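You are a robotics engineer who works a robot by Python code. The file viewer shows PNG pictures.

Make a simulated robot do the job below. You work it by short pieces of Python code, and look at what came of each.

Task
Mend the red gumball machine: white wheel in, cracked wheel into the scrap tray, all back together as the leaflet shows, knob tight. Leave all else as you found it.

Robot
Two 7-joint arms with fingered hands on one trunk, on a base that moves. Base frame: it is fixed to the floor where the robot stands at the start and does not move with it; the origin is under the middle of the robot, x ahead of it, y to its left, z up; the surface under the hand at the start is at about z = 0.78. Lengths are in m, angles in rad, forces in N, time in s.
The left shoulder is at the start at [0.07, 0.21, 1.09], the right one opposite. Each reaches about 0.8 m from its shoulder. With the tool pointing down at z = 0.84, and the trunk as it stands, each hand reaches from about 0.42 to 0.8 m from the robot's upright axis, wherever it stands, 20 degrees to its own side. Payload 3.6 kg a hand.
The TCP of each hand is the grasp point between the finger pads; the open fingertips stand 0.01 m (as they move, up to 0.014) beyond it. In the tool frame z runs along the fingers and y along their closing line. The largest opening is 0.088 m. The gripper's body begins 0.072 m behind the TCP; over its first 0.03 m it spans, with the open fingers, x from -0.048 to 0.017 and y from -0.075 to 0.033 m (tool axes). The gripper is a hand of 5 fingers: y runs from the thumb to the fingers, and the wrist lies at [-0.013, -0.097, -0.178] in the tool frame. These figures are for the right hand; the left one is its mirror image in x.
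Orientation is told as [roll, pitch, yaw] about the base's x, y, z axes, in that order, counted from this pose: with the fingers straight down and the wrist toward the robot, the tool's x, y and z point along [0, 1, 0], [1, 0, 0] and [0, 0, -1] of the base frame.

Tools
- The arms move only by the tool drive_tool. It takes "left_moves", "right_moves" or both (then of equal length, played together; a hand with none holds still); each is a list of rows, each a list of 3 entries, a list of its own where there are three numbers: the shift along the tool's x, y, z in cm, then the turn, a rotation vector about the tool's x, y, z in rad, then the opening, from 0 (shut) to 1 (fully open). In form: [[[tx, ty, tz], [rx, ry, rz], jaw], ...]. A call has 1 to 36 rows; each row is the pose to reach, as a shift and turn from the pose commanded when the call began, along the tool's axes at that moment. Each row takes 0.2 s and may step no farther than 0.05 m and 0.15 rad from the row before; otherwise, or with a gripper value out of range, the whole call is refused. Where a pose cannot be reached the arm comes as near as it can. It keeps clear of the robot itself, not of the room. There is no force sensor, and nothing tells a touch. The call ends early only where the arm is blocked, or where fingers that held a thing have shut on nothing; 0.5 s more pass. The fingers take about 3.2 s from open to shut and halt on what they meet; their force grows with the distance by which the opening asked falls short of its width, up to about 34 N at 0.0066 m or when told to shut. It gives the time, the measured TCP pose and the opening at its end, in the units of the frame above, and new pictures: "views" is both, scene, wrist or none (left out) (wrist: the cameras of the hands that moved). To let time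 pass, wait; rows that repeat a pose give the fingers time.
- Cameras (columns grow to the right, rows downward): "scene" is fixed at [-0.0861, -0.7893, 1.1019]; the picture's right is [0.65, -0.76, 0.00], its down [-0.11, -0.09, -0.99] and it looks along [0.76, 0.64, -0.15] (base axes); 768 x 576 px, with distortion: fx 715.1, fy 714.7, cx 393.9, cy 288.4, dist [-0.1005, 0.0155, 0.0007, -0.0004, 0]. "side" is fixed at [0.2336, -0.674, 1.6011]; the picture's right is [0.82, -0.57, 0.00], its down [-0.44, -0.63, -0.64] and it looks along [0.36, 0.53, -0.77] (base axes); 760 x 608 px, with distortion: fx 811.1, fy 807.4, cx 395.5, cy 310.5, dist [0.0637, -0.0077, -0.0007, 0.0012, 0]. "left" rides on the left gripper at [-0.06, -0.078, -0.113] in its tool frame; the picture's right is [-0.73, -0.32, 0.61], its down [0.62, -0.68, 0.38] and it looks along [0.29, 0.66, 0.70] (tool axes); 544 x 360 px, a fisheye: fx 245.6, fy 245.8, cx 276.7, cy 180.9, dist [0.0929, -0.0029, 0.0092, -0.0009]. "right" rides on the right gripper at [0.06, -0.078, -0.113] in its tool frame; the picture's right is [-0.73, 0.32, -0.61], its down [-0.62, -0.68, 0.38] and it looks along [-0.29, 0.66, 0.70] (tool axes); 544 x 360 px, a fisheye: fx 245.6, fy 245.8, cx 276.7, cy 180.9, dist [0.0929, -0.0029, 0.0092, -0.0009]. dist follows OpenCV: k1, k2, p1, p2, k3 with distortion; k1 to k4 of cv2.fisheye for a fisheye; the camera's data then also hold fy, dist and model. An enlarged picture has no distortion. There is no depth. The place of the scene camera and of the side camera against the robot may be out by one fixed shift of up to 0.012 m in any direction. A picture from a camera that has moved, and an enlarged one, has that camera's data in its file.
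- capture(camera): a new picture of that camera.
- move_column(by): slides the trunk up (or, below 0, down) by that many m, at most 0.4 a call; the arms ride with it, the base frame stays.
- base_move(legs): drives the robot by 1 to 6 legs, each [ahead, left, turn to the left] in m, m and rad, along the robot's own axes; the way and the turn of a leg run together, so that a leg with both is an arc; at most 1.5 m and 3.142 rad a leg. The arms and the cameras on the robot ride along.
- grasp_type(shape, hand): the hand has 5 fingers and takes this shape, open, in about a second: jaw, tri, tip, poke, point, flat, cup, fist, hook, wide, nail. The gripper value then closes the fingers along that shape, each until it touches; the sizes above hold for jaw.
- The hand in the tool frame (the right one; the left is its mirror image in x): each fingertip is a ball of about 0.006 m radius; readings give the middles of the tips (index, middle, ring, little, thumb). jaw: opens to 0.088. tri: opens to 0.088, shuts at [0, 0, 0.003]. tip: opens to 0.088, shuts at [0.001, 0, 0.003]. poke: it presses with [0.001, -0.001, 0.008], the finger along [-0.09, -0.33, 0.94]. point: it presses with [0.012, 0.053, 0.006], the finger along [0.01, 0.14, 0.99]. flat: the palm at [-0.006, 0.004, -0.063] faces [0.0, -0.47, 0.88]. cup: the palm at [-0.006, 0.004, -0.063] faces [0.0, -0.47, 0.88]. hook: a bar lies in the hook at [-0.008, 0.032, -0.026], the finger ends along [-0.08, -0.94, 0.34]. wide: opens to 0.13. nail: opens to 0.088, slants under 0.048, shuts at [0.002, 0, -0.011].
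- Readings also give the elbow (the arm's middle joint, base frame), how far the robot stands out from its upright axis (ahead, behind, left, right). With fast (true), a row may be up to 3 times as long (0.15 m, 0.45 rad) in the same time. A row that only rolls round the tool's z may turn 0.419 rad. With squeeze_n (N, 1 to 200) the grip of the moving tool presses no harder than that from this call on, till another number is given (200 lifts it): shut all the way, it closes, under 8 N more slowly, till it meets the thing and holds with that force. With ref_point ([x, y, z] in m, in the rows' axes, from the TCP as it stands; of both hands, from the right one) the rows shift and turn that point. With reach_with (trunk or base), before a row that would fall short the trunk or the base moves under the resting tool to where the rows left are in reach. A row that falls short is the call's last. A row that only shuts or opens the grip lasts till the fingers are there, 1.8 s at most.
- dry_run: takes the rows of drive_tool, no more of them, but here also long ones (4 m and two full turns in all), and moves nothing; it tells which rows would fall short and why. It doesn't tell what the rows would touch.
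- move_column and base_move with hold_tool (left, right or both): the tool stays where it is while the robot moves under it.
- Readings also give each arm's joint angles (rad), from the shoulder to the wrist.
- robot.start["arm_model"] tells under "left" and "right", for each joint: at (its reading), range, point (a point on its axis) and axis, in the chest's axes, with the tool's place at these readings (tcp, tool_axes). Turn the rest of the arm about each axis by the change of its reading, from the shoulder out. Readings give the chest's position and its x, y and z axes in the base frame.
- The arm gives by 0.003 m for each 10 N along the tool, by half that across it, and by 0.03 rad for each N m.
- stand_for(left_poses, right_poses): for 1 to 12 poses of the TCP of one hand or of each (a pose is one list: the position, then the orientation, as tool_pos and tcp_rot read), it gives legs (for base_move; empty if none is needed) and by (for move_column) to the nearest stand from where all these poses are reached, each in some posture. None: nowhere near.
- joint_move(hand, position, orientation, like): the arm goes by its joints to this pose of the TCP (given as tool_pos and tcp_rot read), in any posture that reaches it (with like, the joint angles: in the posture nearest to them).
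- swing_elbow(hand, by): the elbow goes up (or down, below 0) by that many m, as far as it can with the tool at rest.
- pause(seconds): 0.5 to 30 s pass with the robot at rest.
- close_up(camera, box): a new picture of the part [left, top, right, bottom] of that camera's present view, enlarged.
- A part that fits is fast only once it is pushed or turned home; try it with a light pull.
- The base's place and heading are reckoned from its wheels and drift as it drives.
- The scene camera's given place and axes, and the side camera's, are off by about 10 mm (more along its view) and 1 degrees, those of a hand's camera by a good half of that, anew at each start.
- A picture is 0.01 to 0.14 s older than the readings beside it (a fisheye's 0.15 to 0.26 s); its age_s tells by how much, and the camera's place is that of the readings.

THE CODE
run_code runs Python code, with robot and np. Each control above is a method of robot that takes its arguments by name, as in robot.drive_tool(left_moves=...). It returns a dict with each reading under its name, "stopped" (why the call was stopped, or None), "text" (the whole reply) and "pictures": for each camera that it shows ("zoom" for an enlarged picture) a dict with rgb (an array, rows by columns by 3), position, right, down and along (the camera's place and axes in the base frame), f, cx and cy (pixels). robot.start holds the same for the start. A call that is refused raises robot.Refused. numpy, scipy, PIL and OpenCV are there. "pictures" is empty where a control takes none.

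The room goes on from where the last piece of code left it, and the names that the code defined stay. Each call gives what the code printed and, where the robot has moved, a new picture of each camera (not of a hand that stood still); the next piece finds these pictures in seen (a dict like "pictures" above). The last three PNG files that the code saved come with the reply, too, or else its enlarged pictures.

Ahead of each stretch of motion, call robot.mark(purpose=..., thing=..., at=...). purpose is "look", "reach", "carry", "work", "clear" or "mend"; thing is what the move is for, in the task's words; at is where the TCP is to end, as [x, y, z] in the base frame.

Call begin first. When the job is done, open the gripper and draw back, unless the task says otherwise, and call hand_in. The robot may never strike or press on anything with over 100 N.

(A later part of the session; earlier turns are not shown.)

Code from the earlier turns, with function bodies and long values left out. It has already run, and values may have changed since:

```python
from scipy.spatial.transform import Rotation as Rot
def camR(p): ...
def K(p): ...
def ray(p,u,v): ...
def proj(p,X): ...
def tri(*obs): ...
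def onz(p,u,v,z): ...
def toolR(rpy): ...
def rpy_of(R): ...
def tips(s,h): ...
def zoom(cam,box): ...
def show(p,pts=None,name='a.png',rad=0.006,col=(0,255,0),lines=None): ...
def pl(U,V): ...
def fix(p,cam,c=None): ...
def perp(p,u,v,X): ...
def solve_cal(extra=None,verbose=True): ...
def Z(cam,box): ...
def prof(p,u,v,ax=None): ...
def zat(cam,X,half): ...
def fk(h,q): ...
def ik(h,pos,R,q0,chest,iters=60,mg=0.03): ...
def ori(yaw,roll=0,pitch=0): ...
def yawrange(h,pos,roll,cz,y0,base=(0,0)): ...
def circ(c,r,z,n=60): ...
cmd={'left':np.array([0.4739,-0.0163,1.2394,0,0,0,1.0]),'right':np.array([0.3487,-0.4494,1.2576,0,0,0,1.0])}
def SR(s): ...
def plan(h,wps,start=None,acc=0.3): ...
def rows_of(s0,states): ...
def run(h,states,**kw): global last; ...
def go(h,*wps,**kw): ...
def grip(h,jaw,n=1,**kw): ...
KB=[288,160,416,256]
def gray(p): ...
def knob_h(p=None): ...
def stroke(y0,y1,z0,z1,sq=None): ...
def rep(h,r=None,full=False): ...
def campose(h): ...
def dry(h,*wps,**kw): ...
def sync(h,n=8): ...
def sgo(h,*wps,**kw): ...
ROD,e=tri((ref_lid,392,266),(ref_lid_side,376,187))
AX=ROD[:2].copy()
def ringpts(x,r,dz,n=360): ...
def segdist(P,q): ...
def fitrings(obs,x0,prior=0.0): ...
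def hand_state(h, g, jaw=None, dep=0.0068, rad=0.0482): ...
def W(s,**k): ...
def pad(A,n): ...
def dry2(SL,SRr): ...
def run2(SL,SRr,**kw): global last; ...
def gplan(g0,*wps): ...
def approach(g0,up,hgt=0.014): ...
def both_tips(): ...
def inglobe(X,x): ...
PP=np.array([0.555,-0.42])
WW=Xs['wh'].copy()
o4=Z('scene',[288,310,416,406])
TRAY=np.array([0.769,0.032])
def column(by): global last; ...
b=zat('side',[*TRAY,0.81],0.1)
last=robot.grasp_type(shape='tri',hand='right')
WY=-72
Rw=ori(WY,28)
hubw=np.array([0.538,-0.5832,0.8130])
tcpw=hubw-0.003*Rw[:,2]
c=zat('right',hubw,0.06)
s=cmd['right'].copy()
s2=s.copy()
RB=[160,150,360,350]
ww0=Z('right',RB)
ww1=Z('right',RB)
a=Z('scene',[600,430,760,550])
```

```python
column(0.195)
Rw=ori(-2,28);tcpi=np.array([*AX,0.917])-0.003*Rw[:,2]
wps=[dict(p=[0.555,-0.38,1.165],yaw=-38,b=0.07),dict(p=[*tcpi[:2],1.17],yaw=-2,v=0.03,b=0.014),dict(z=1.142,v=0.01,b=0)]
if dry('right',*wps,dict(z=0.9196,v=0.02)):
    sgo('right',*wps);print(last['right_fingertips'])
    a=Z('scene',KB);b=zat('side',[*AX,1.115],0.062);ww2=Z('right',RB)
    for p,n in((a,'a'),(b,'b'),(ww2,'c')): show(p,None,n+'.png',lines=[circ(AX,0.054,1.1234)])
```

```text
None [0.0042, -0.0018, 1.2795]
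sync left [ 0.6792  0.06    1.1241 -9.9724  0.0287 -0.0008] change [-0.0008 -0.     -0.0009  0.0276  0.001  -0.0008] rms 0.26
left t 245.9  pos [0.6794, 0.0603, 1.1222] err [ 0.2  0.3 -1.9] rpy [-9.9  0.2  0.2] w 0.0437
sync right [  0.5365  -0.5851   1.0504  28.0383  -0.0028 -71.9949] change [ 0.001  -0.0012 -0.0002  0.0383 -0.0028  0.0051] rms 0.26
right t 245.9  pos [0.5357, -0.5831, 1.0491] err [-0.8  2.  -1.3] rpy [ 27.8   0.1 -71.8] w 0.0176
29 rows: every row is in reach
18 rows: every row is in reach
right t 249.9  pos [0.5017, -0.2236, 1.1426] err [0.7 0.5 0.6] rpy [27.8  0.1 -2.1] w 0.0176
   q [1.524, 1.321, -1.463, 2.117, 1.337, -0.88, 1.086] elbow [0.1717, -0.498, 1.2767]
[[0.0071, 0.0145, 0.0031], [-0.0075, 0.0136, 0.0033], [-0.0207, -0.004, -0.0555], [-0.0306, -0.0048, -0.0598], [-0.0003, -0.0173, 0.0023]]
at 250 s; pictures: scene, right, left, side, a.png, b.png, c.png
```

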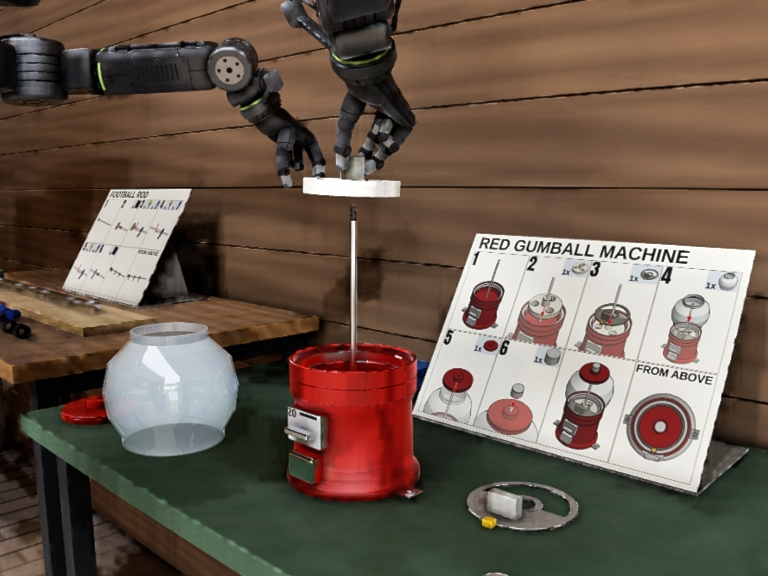

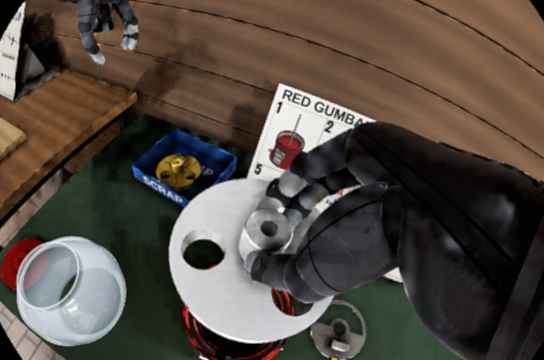

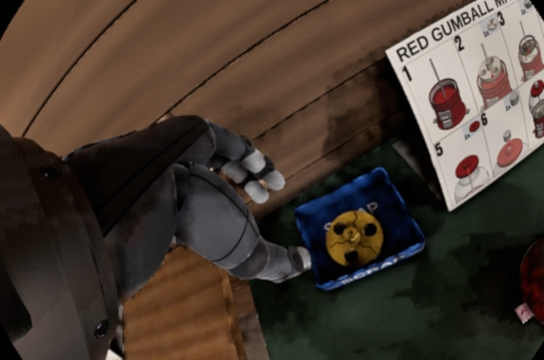

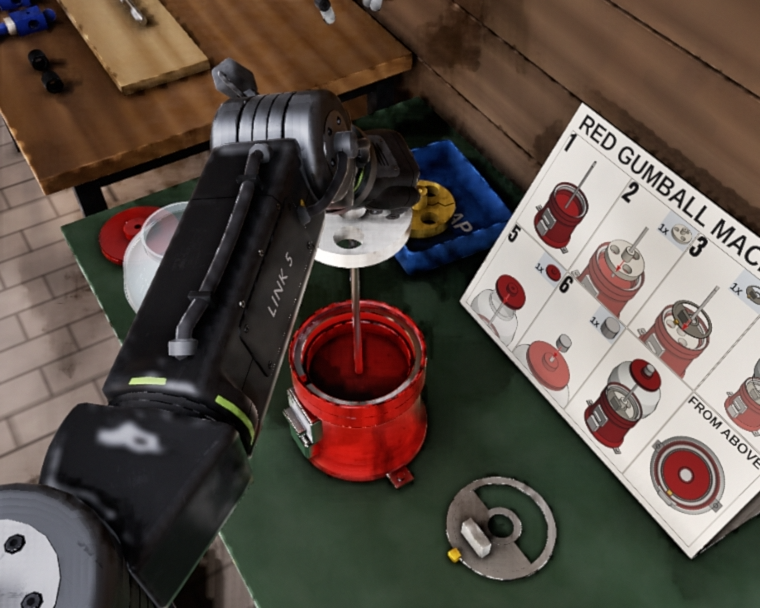

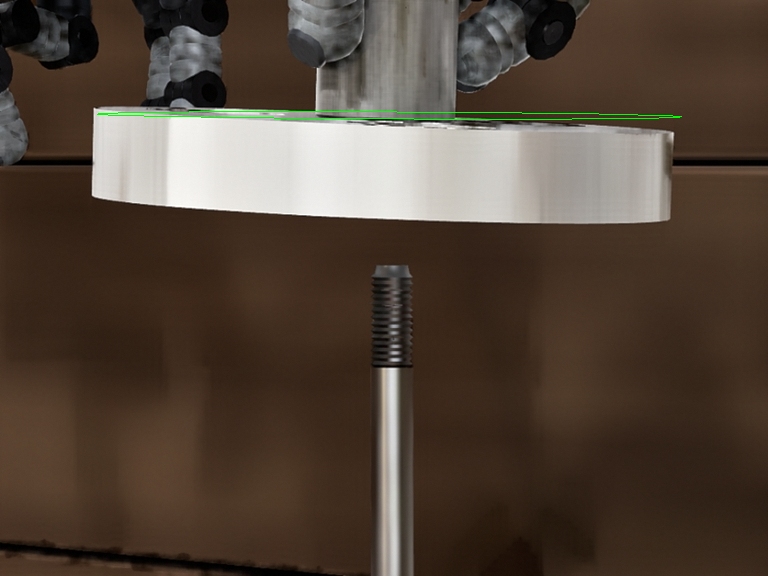

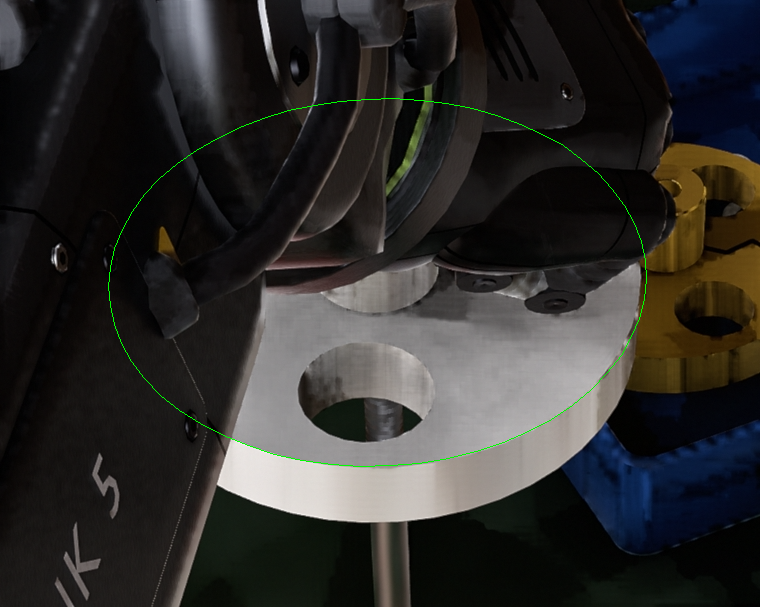

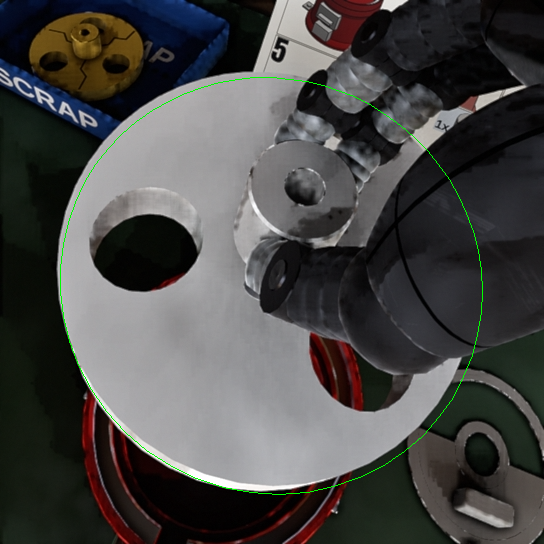

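```python
from scipy.ndimage import map_coordinates, gaussian_filter
def snap(p,pts,dirs,rng=5):
    g=[gaussian_filter(p['rgb'][...,k].astype(float),0.8) for k in range(3)];out=[]
    for i,q in enumerate(pts):
        d=np.array(dirs(q) if callable(dirs) else dirs,float);d/=np.linalg.norm(d);t=np.arange(-rng,rng+.01,0.25)
        v=np.array([map_coordinates(gg,[q[1]+t*d[1],q[0]+t*d[0]],order=1) for gg in g]);gr=np.linalg.norm(v[:,4:]-v[:,:-4],axis=0);k=gr.argmax()+2
        out.append(np.array(q)+t[k]*d)
    return out
rad=lambda c_:(lambda q:np.array(q)-c_)
obs=[(a,0.054,0,snap(a,[(93,108),(674,132)],(1,0),2)),
     (a,0.054,-0.018,snap(a,[(110,200),(160,205),(250,213),(340,218),(450,222),(560,223),(640,221)],(0,1))+[(92,195),(671,218)]),
     (b,0.054,-0.018,snap(b,[(240,497),(300,516),(350,522),(440,515),(520,484),(590,430),(620,388)],rad((378,300)))),
     (b,0.054,0,snap(b,[(250,446),(300,460),(380,466),(470,452),(540,420),(640,285)],rad((378,250)),3)),
     (b,0.013,0,snap(b,[(345,307),(378,313),(410,305)],rad((378,250)),3))]
wx=fitrings(obs,np.array([*AX,1.123,0,0]))
def axis_pt(x,dz): return ringpts(x,0,dz,1)[0]
print('bottom centre - rod',(axis_pt(wx,-0.018)-ROD)*1000,'top',(axis_pt(wx,0.026)-ROD)*1000)
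print('rod in picture',prof(a,*snap(a,[(372,450)],(1,0))[0]),prof(a,*snap(a,[(413,450)],(1,0))[0]))
obs2=[(ww2,0.054,0,snap(ww2,[(57,270),(80,180),(150,98),(240,72),(410,135),(455,385),(410,440),(350,476)],rad((265,280)))),(ww2,0.013,0.026,snap(ww2,[(250,195),(300,140),(357,190),(320,244)],rad((303,192)),3))]
wx2=fitrings(obs2,wx);print('hand cam: bottom centre - rod',(axis_pt(wx2,-0.018)-ROD)*1000)
for p,n in((a,'a'),(b,'b'),(ww2,'c')): show(p,None,n+'.png',lines=[ringpts(wx,0.054,0),ringpts(wx,0.054,-0.018),ringpts(wx,0.013,0.026)])
```

```text
fit [ 0.5009 -0.2205  1.1241  0.0355  0.0095] tilt deg [2.0351 0.5472] rms mm 0.65
bottom centre - rod [-0.3581  2.8196 10.3916] top [ 0.062   1.2571 54.3618]
rod in picture (-0.0029, 1.0613) (0.0038, 1.0613)
fit [ 0.5021 -0.2216  1.1236  0.0496 -0.0307] tilt deg [ 2.8424 -1.7576] rms mm 0.48
hand cam: bottom centre - rod [1.5463 1.9967 9.9048]
at 250 s; pictures: a.png, b.png, c.png
```

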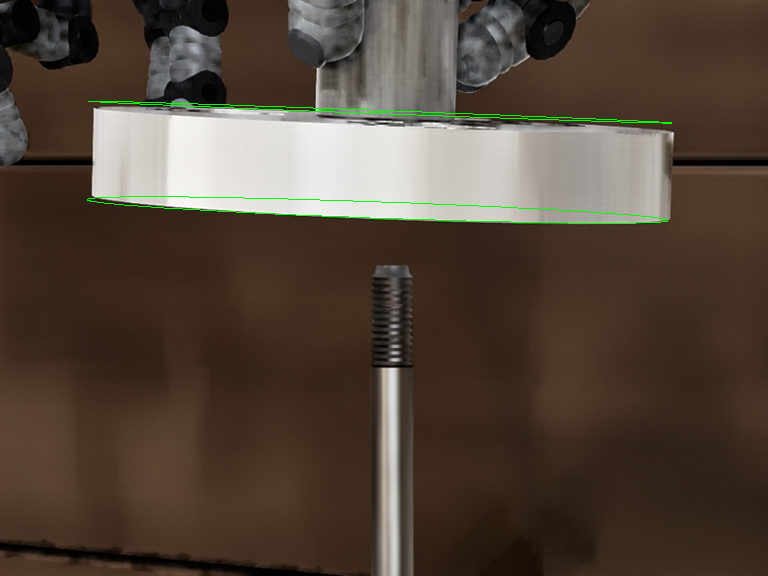

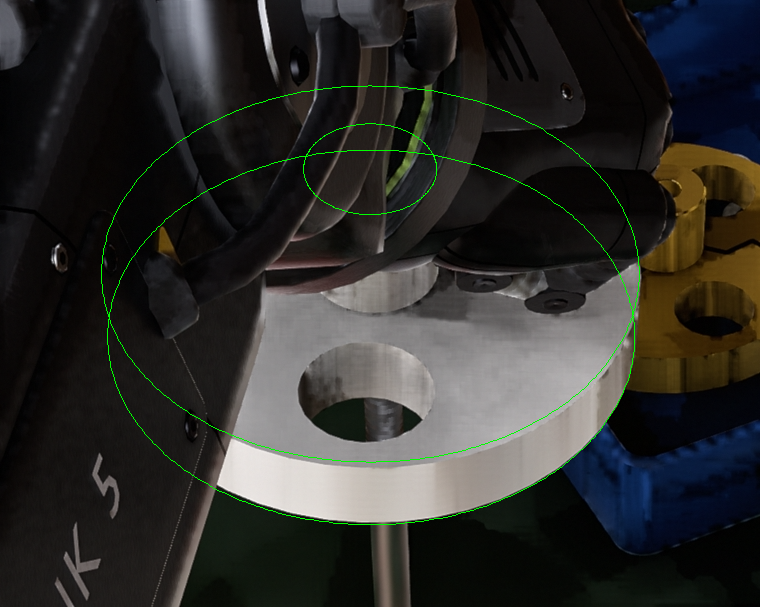

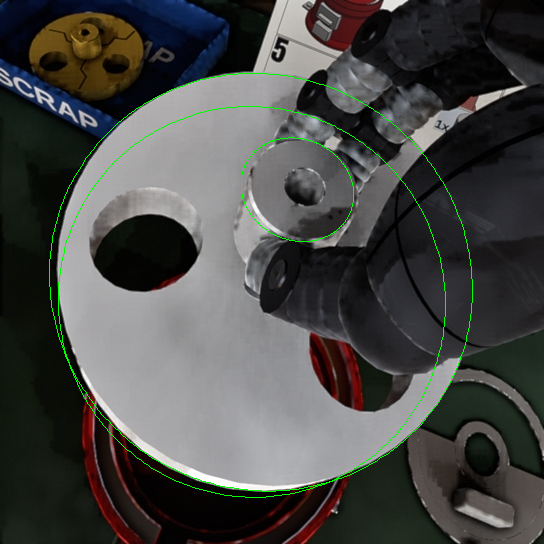

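```python
rr=lambda x:x[6]; th=lambda x:x[5]
obs=[(o[0],rr if o[1]==0.054 else o[1],th if o[2]<0 else o[2],o[3]) for o in obs]
wx=fitrings(obs,np.array([0.501,-0.2215,1.1225,0.035,0.01,-0.0165,0.0538]))
print('bottom centre - rod',(axis_pt(wx,wx[5])-ROD)*1000,'top',(axis_pt(wx,0.026)-ROD)*1000)
print('along scene right',(axis_pt(wx,wx[5])-ROD)@a['right']*1000,(381.5-392.3)/5.35)
for p,n in((a,'a'),(b,'b'),(ww2,'c')): show(p,None,n+'.png',lines=[ringpts(wx,wx[6],0),ringpts(wx,wx[6],wx[5]),ringpts(wx,0.013,0.026),ringpts(wx,0.013,0)])
```

```text
fit [ 0.5016 -0.2197  1.1227  0.0451  0.0038 -0.016   0.0543] tilt deg [2.5831 0.2192] rms mm 0.29
bottom centre - rod [ 0.4533  3.7314 10.9874] top [ 0.6139  1.8384 52.9482]
along scene right -2.4920229113216967 -2.018691588785049
at 250 s; pictures: a.png, b.png, c.png
```

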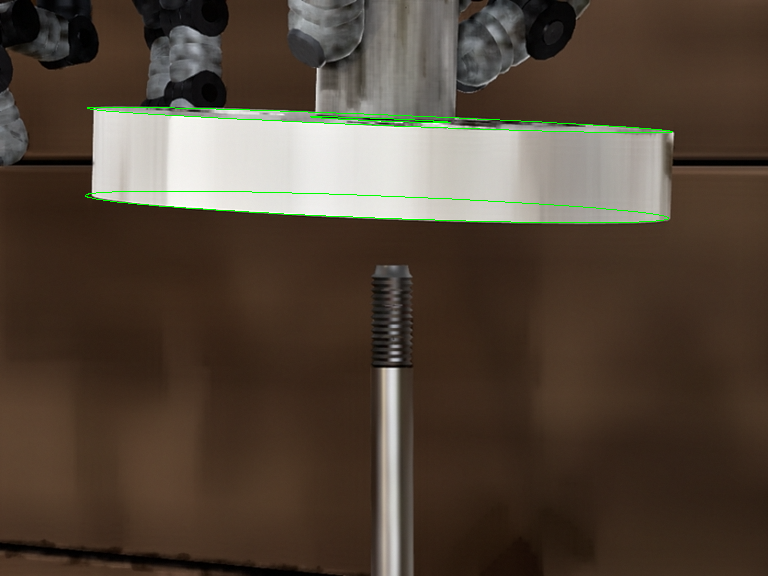

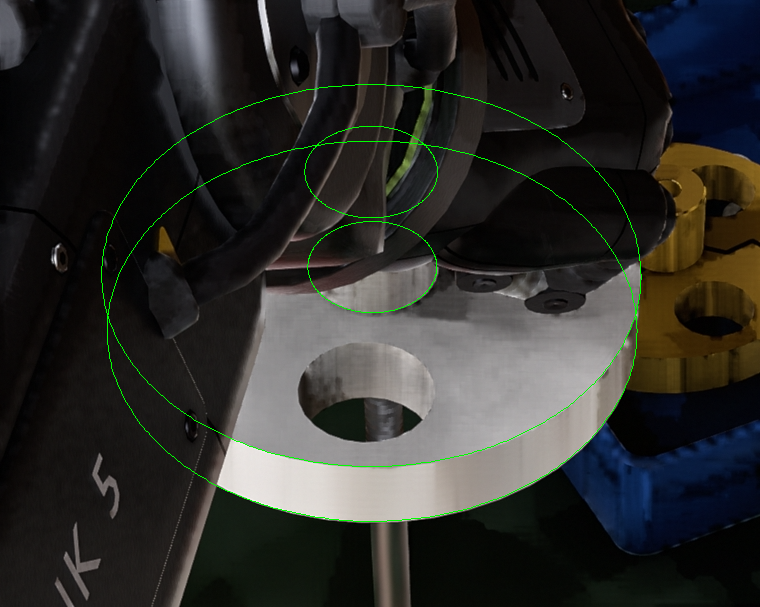

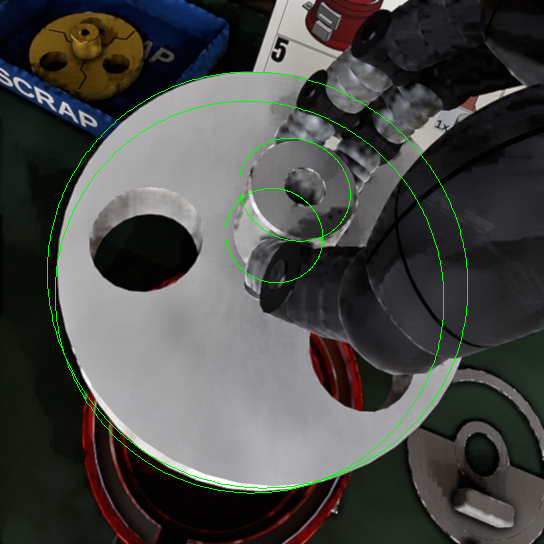

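```python
def correct(h,pivot,rv,shift):
    Rc=Rot.from_rotvec(rv).as_matrix();s=cmd[h].copy()
    s[:3]=pivot+Rc@(s[:3]-pivot)+shift;s[3:6]=np.degrees(rpy_of(Rc@SR(cmd[h])));return s
s=correct('right',axis_pt(wx,wx[5]),[-0.045,-0.002,0],np.array([-0.0005,-0.0031,-0.008]));print(s)
sgo('right',W(s,v=0.005))
a=Z('scene',KB);b=zat('side',[*AX,1.115],0.062);ww2=Z('right',RB)
wt=np.array([*AX,1.1147,0,0])
for p,n in((a,'a'),(b,'b'),(ww2,'c')): show(p,None,n+'.png',lines=[ringpts(wt,0.054,0),ringpts(wt,0.054,-0.016),ringpts(wt,0.013,0)])
```

```text
[ 0.5004 -0.2256  1.1342 25.4656 -0.2072 -1.9953  0.    ]
5 rows: every row is in reach
right t 251.2  pos [0.5019, -0.2269, 1.1347] err [ 1.5 -1.3  0.5] rpy [25.6 -0.1 -2.1] w 0.0176
   q [1.517, 1.314, -1.47, 2.126, 1.293, -0.899, 1.096] elbow [0.1732, -0.5001, 1.2786]
at 251 s; pictures: scene, right, side, a.png, b.png, c.png
```

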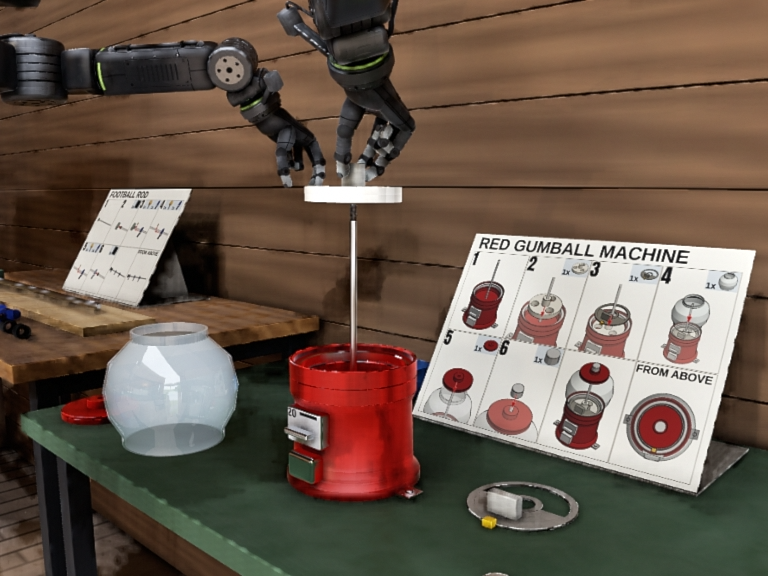

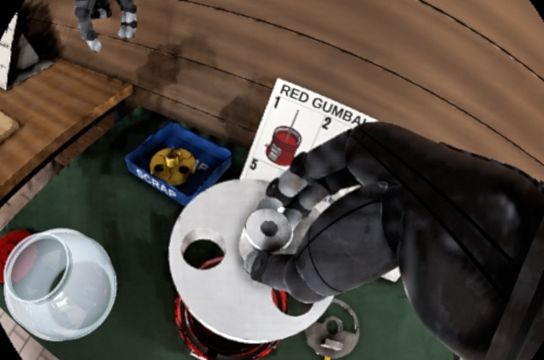

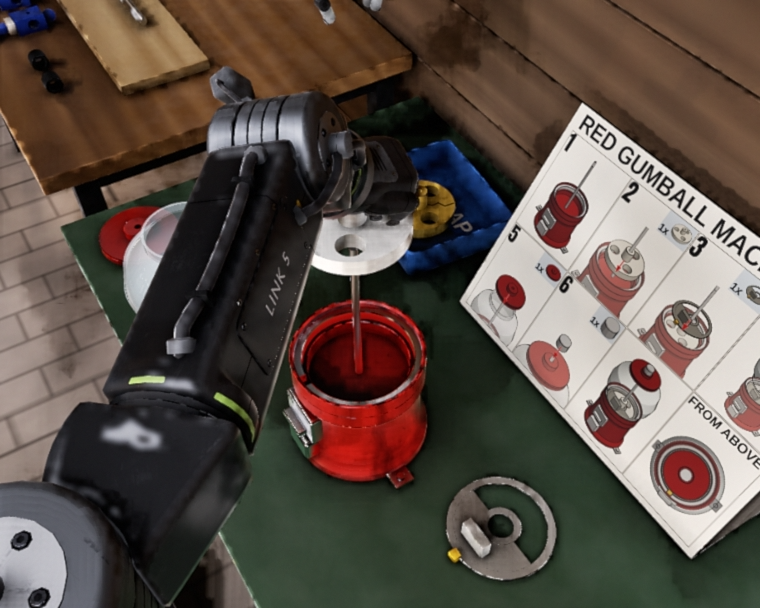

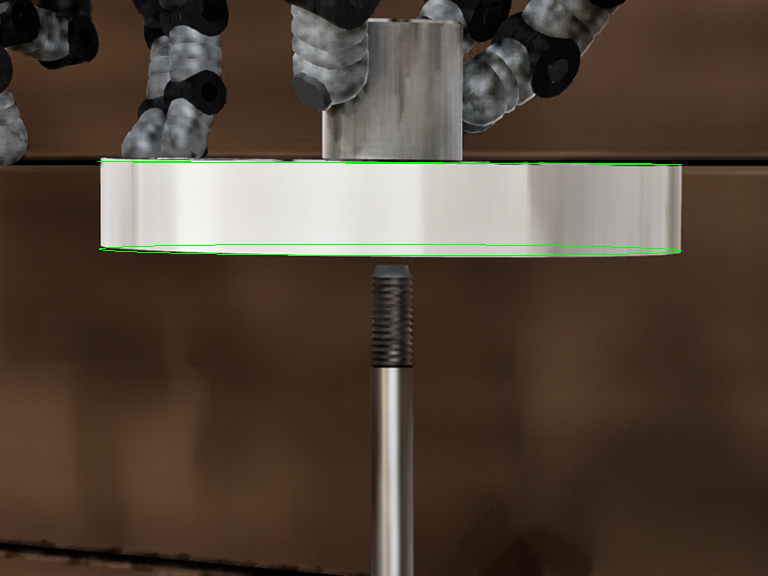

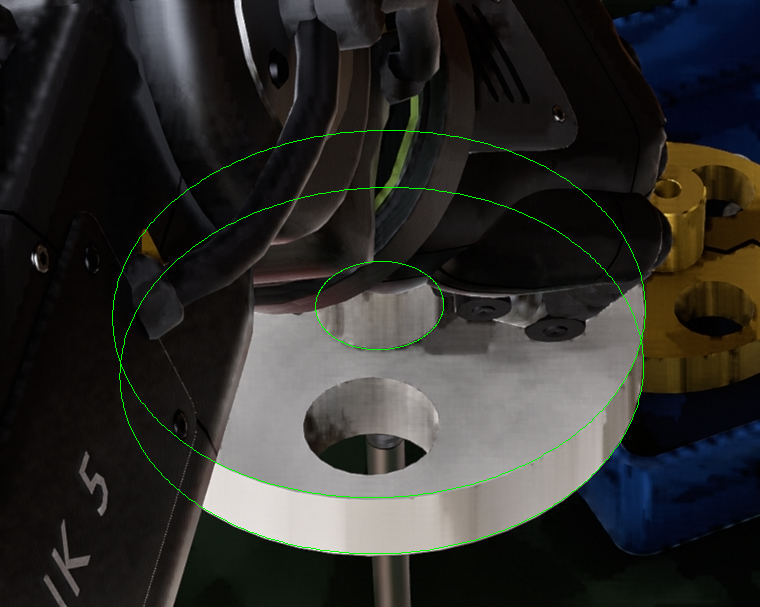

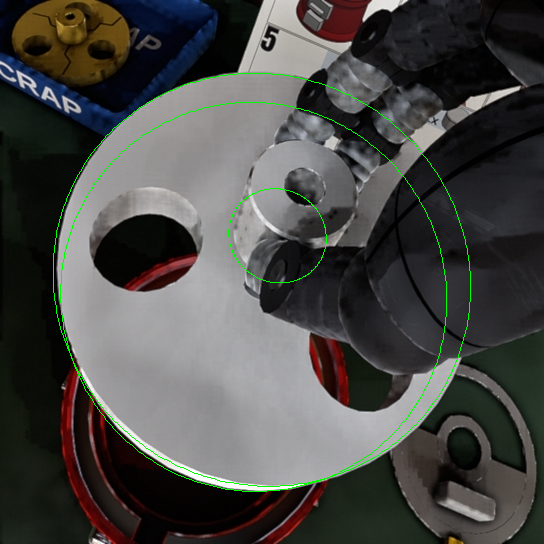

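```python
sgo('right',dict(d=[0,0,-0.011],v=0.004))
a=Z('scene',KB);wt[2]-=0.011;ww3=Z('right',RB)
show(a,None,'a.png',lines=[ringpts(wt,0.054,0),ringpts(wt,0.054,-0.016)]);show(ww3,None,'b.png')
```

```text
7 rows: every row is in reach
right t 252.9  pos [0.5007, -0.2258, 1.1222] err [ 0.3 -0.2 -1. ] rpy [25.6 -0.1 -2.1] w 0.0167
   q [1.492, 1.316, -1.48, 2.131, 1.262, -0.876, 1.108] elbow [0.1759, -0.5002, 1.2769]
at 253 s; pictures: scene, right, side, a.png, b.png
```

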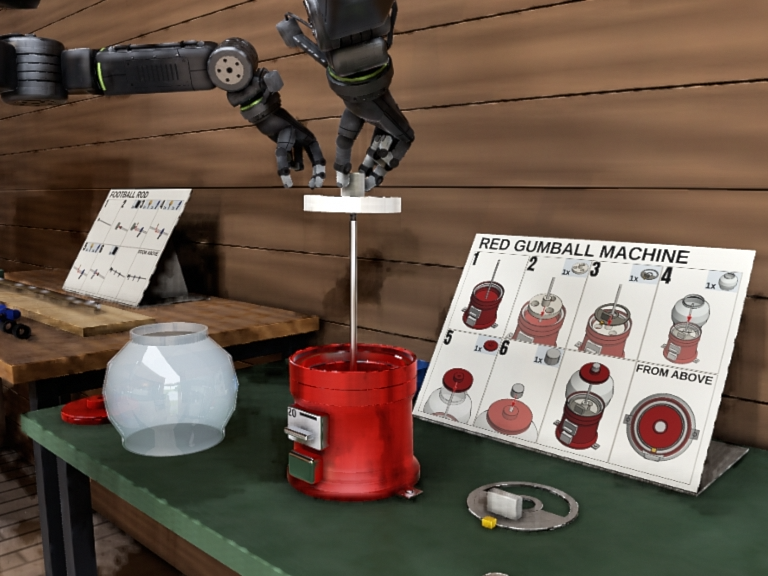

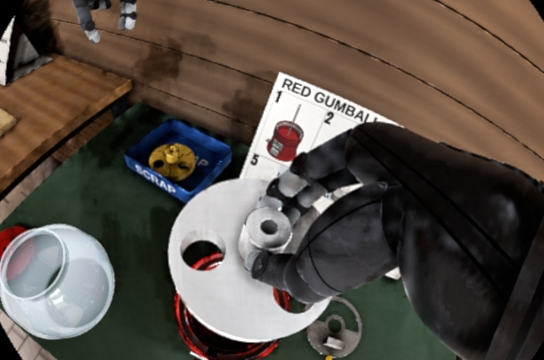

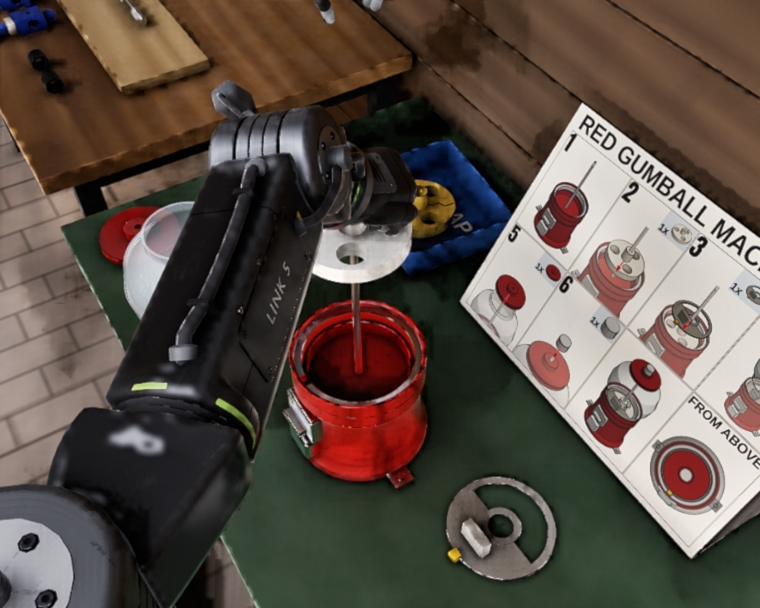

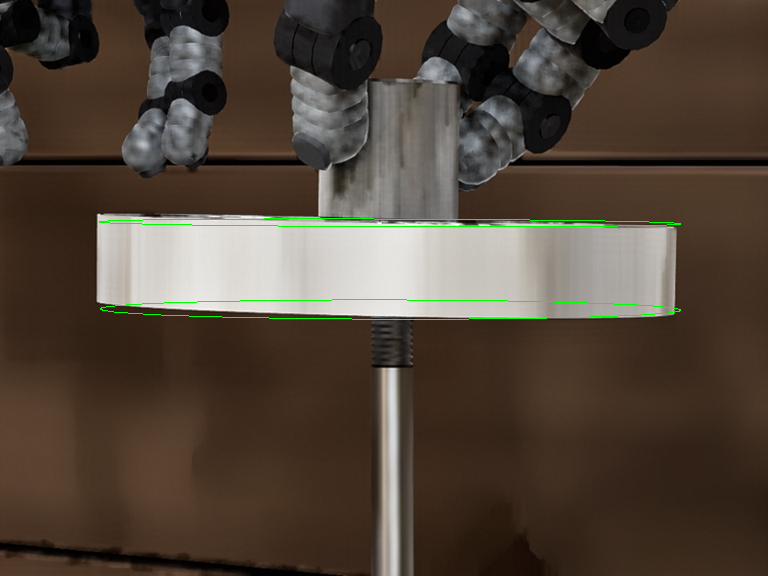

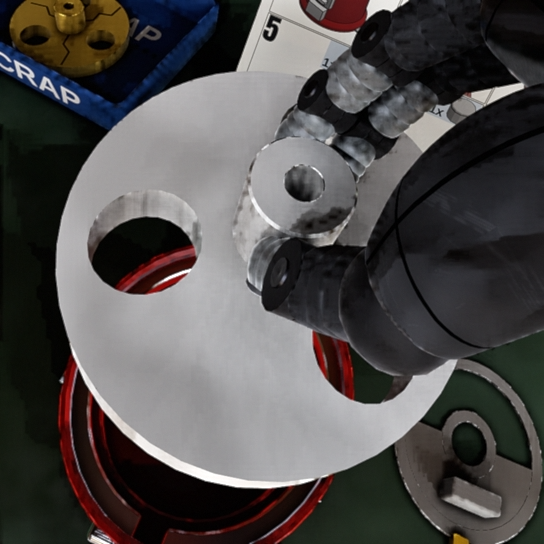

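```python
sgo('right',dict(d=[0.0003,-0.0003,-0.04],v=0.009,b=0.002),dict(z=0.947,v=0.016))
print(last['right_fingertips'])
wt[2]=0.947-0.0192
a=Z('scene',[272,270,432,390]);ww4=Z('right',[140,130,390,360]);b=Z('side',[290,295,425,410])
show(a,None,'a.png',lines=[ringpts(wt,0.054,0)]);show(b,None,'b.png',lines=[ringpts(wt,0.054,0)]);show(ww4,None,'c.png')
```

```text
17 rows: every row is in reach
right t 256.6  pos [0.5013, -0.225, 0.9476] err [0.6 0.9 0.6] rpy [25.6 -0.1 -2.1] w 0.0179
   q [1.154, 1.201, -1.66, 1.95, 0.735, -0.504, 1.365] elbow [0.1928, -0.4861, 1.2217]
[[0.0068, 0.0142, 0.003], [-0.0064, 0.0135, 0.003], [-0.0207, -0.004, -0.0555], [-0.0306, -0.0048, -0.0598], [0.0008, -0.0179, 0.0023]]
at 257 s; pictures: scene, right, side, a.png, b.png, c.png
```

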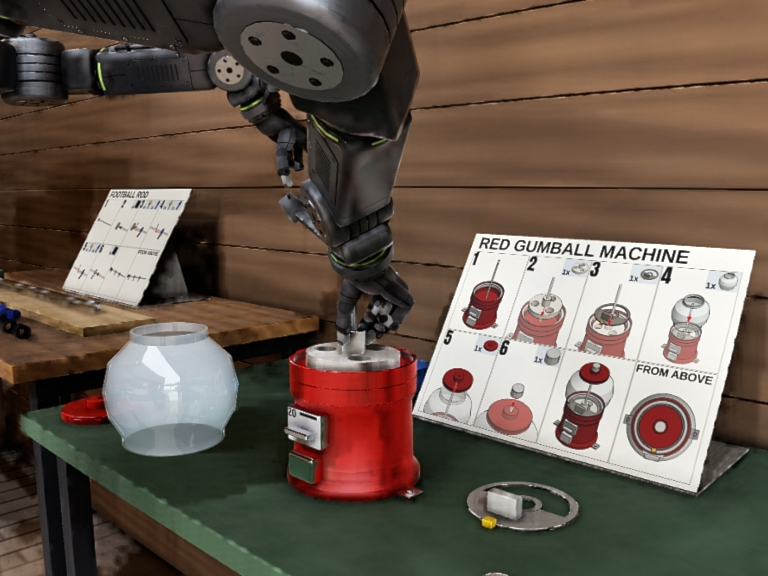

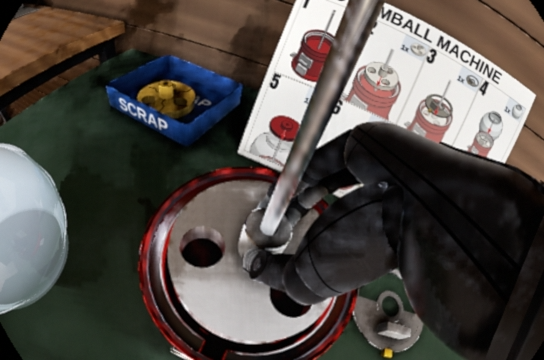

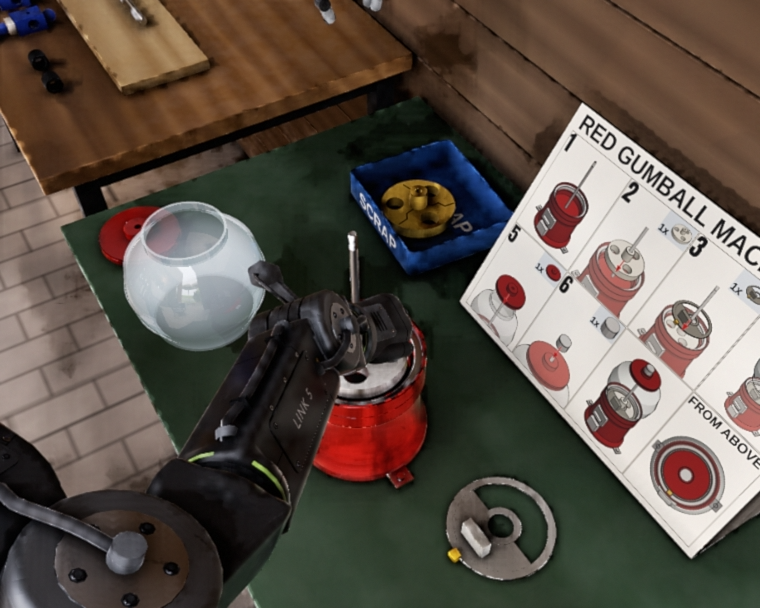

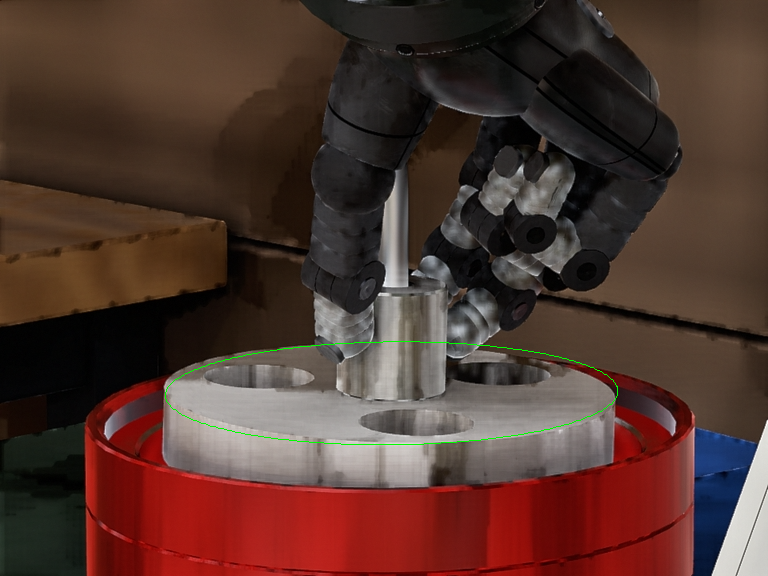

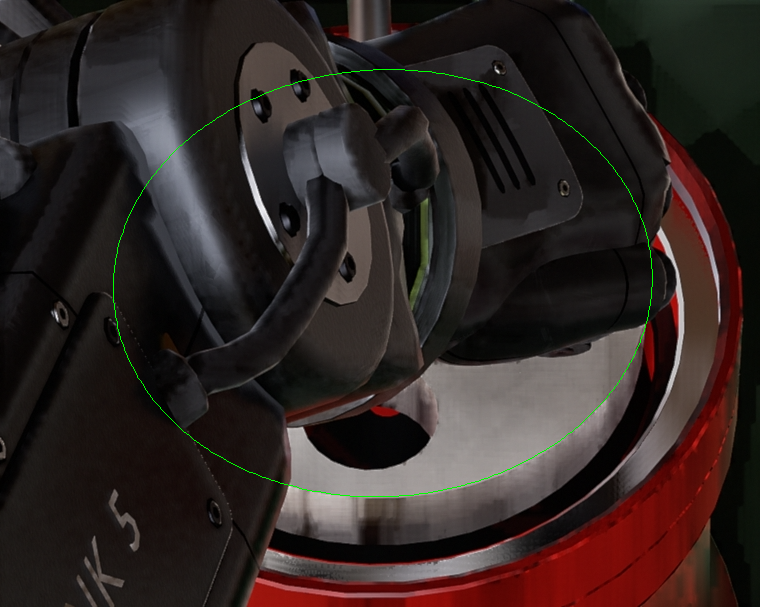

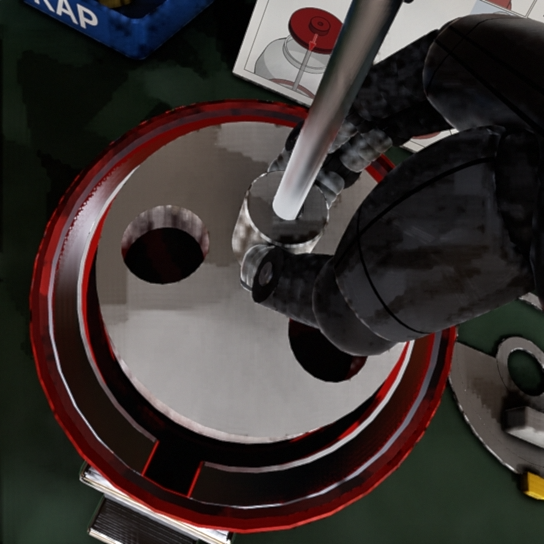

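```python
sgo('right',dict(z=0.9178,yaw=0,v=0.006))
print(last['right_fingertips'])
a=Z('scene',[288,310,416,406]);ww5=Z('right',[140,130,390,360])
show(a,None,'a.png',lines=[circ(AX,0.013,0.9265)]);show(o4,None,'b.png',lines=[circ(AX,0.013,0.9265)]);show(ww5,None,'c.png')
```

```text
9 rows: every row is in reach
right t 258.7  pos [0.5013, -0.2256, 0.9191] err [0.6 0.3 1.3] rpy [25.4 -0.4 -0.2] w 0.0182
   q [1.098, 1.162, -1.669, 1.873, 0.7, -0.428, 1.34] elbow [0.2005, -0.48, 1.2105]
[[0.0068, 0.0142, 0.003], [-0.0064, 0.0135, 0.003], [-0.0207, -0.004, -0.0555], [-0.0306, -0.0048, -0.0598], [0.0001, -0.0165, 0.0025]]
at 259 s; pictures: scene, right, side, a.png, b.png, c.png
```

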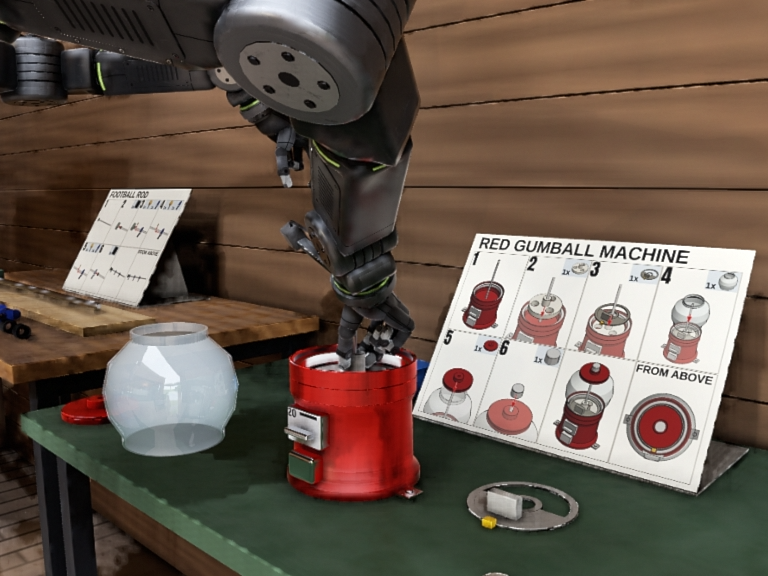

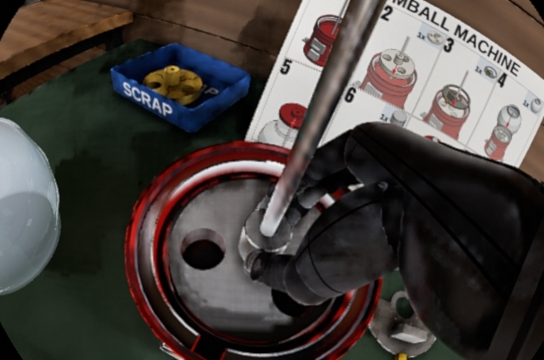

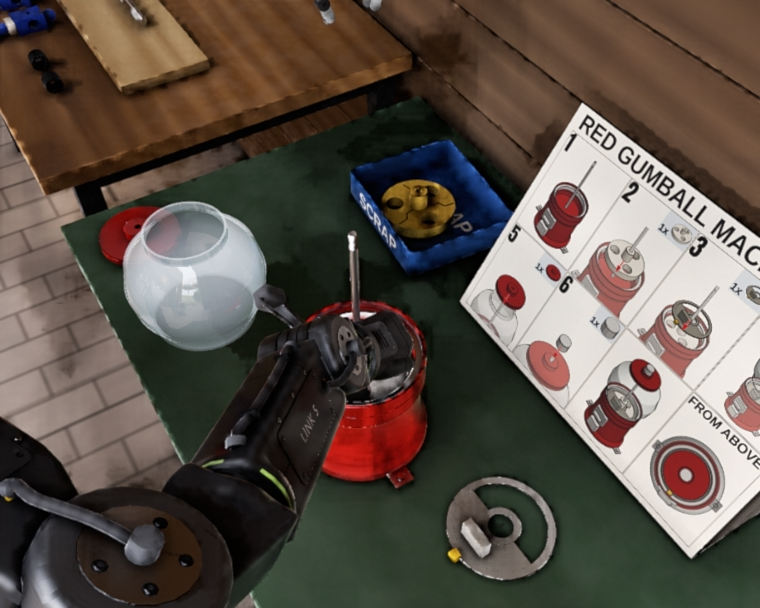

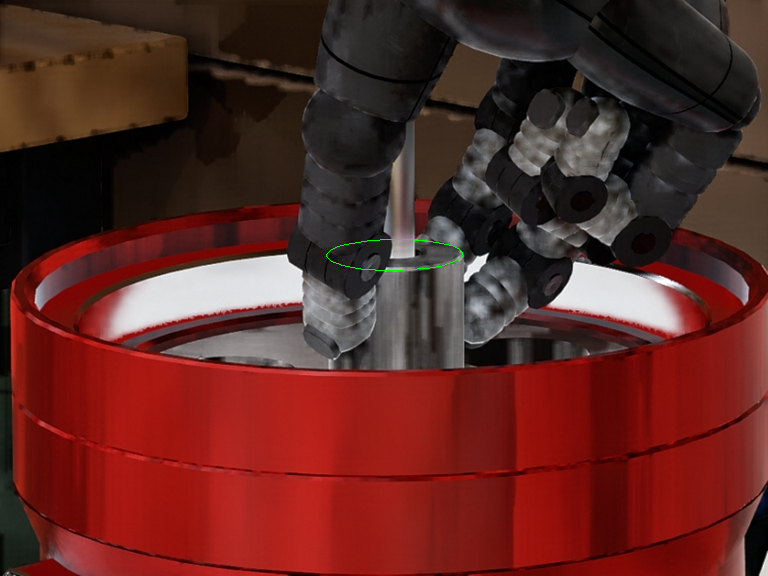

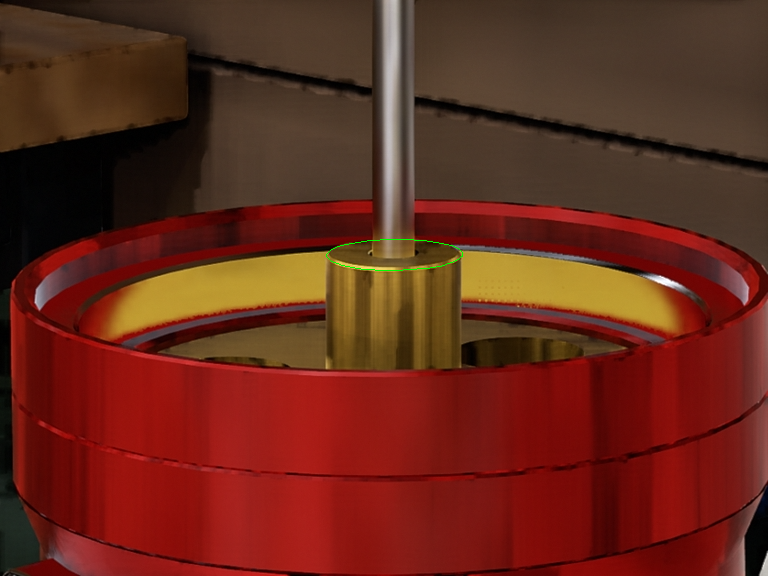

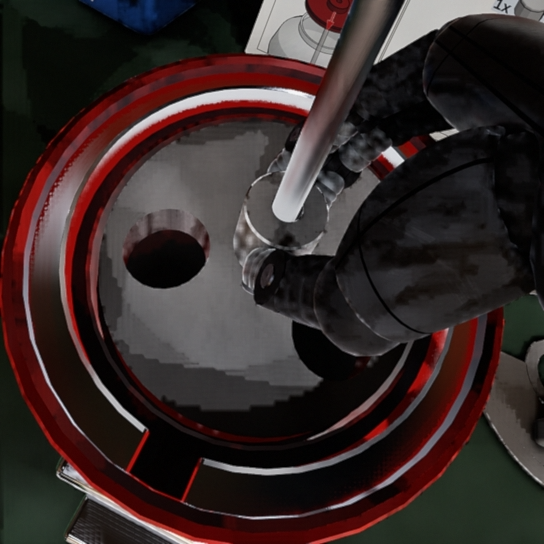

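```python
pp_side=zat('side',[*PP,0.79],0.068);pp_scene=zat('scene',[*PP,0.79],0.05)
robot.mark(purpose='clear',thing='white wheel',at=[0.503,-0.31,0.975])
grip('right',0.48)
S_=plan('right',[dict(d=[0,-0.008,0.042],v=0.018,b=0.012),dict(p=[0.503,-0.31,0.975],b=0.03),dict(p=[0.515,-0.415,0.95],yaw=55,roll=-8,pitch=0,b=0.04),dict(p=[0.518,-0.418,0.865],yaw=88,roll=-25)])
t=robot.dry_run(right_moves=rows_of(cmd['right'],S_))['text'];print(len(S_),t[:100])
if t.startswith('every'):
    run('right',S_)
o6=Z('scene',[288,310,416,406]);o7=Z('side',[290,300,425,415])
show(pp_side,None,'a.png');show(pp_scene,None,'b.png');show(o7,None,'c.png')
```

```text
right t 260.6  pos [0.5011, -0.2253, 0.9175] err [ 0.4  0.6 -0.3] rpy [25.6 -0.2 -0.1] w 0.0418
  tips [[0.0073, 0.0271, 0.0042], [-0.0068, 0.0277, 0.0033], [-0.0207, -0.0071, -0.0475], [-0.03, -0.0074, -0.0528], [-0.0003, -0.028, 0.0024]]
21 every row is in reach
right fingertips at the last pose, as now bent (base frame): [[0.515, -0.391, 
right t 265.3  pos [0.5176, -0.4173, 0.865] err [-0.4  0.7  0. ] rpy [-25.   -0.1  87.9] w 0.0419
at 265 s; pictures: scene, right, side, a.png, b.png, c.png
```

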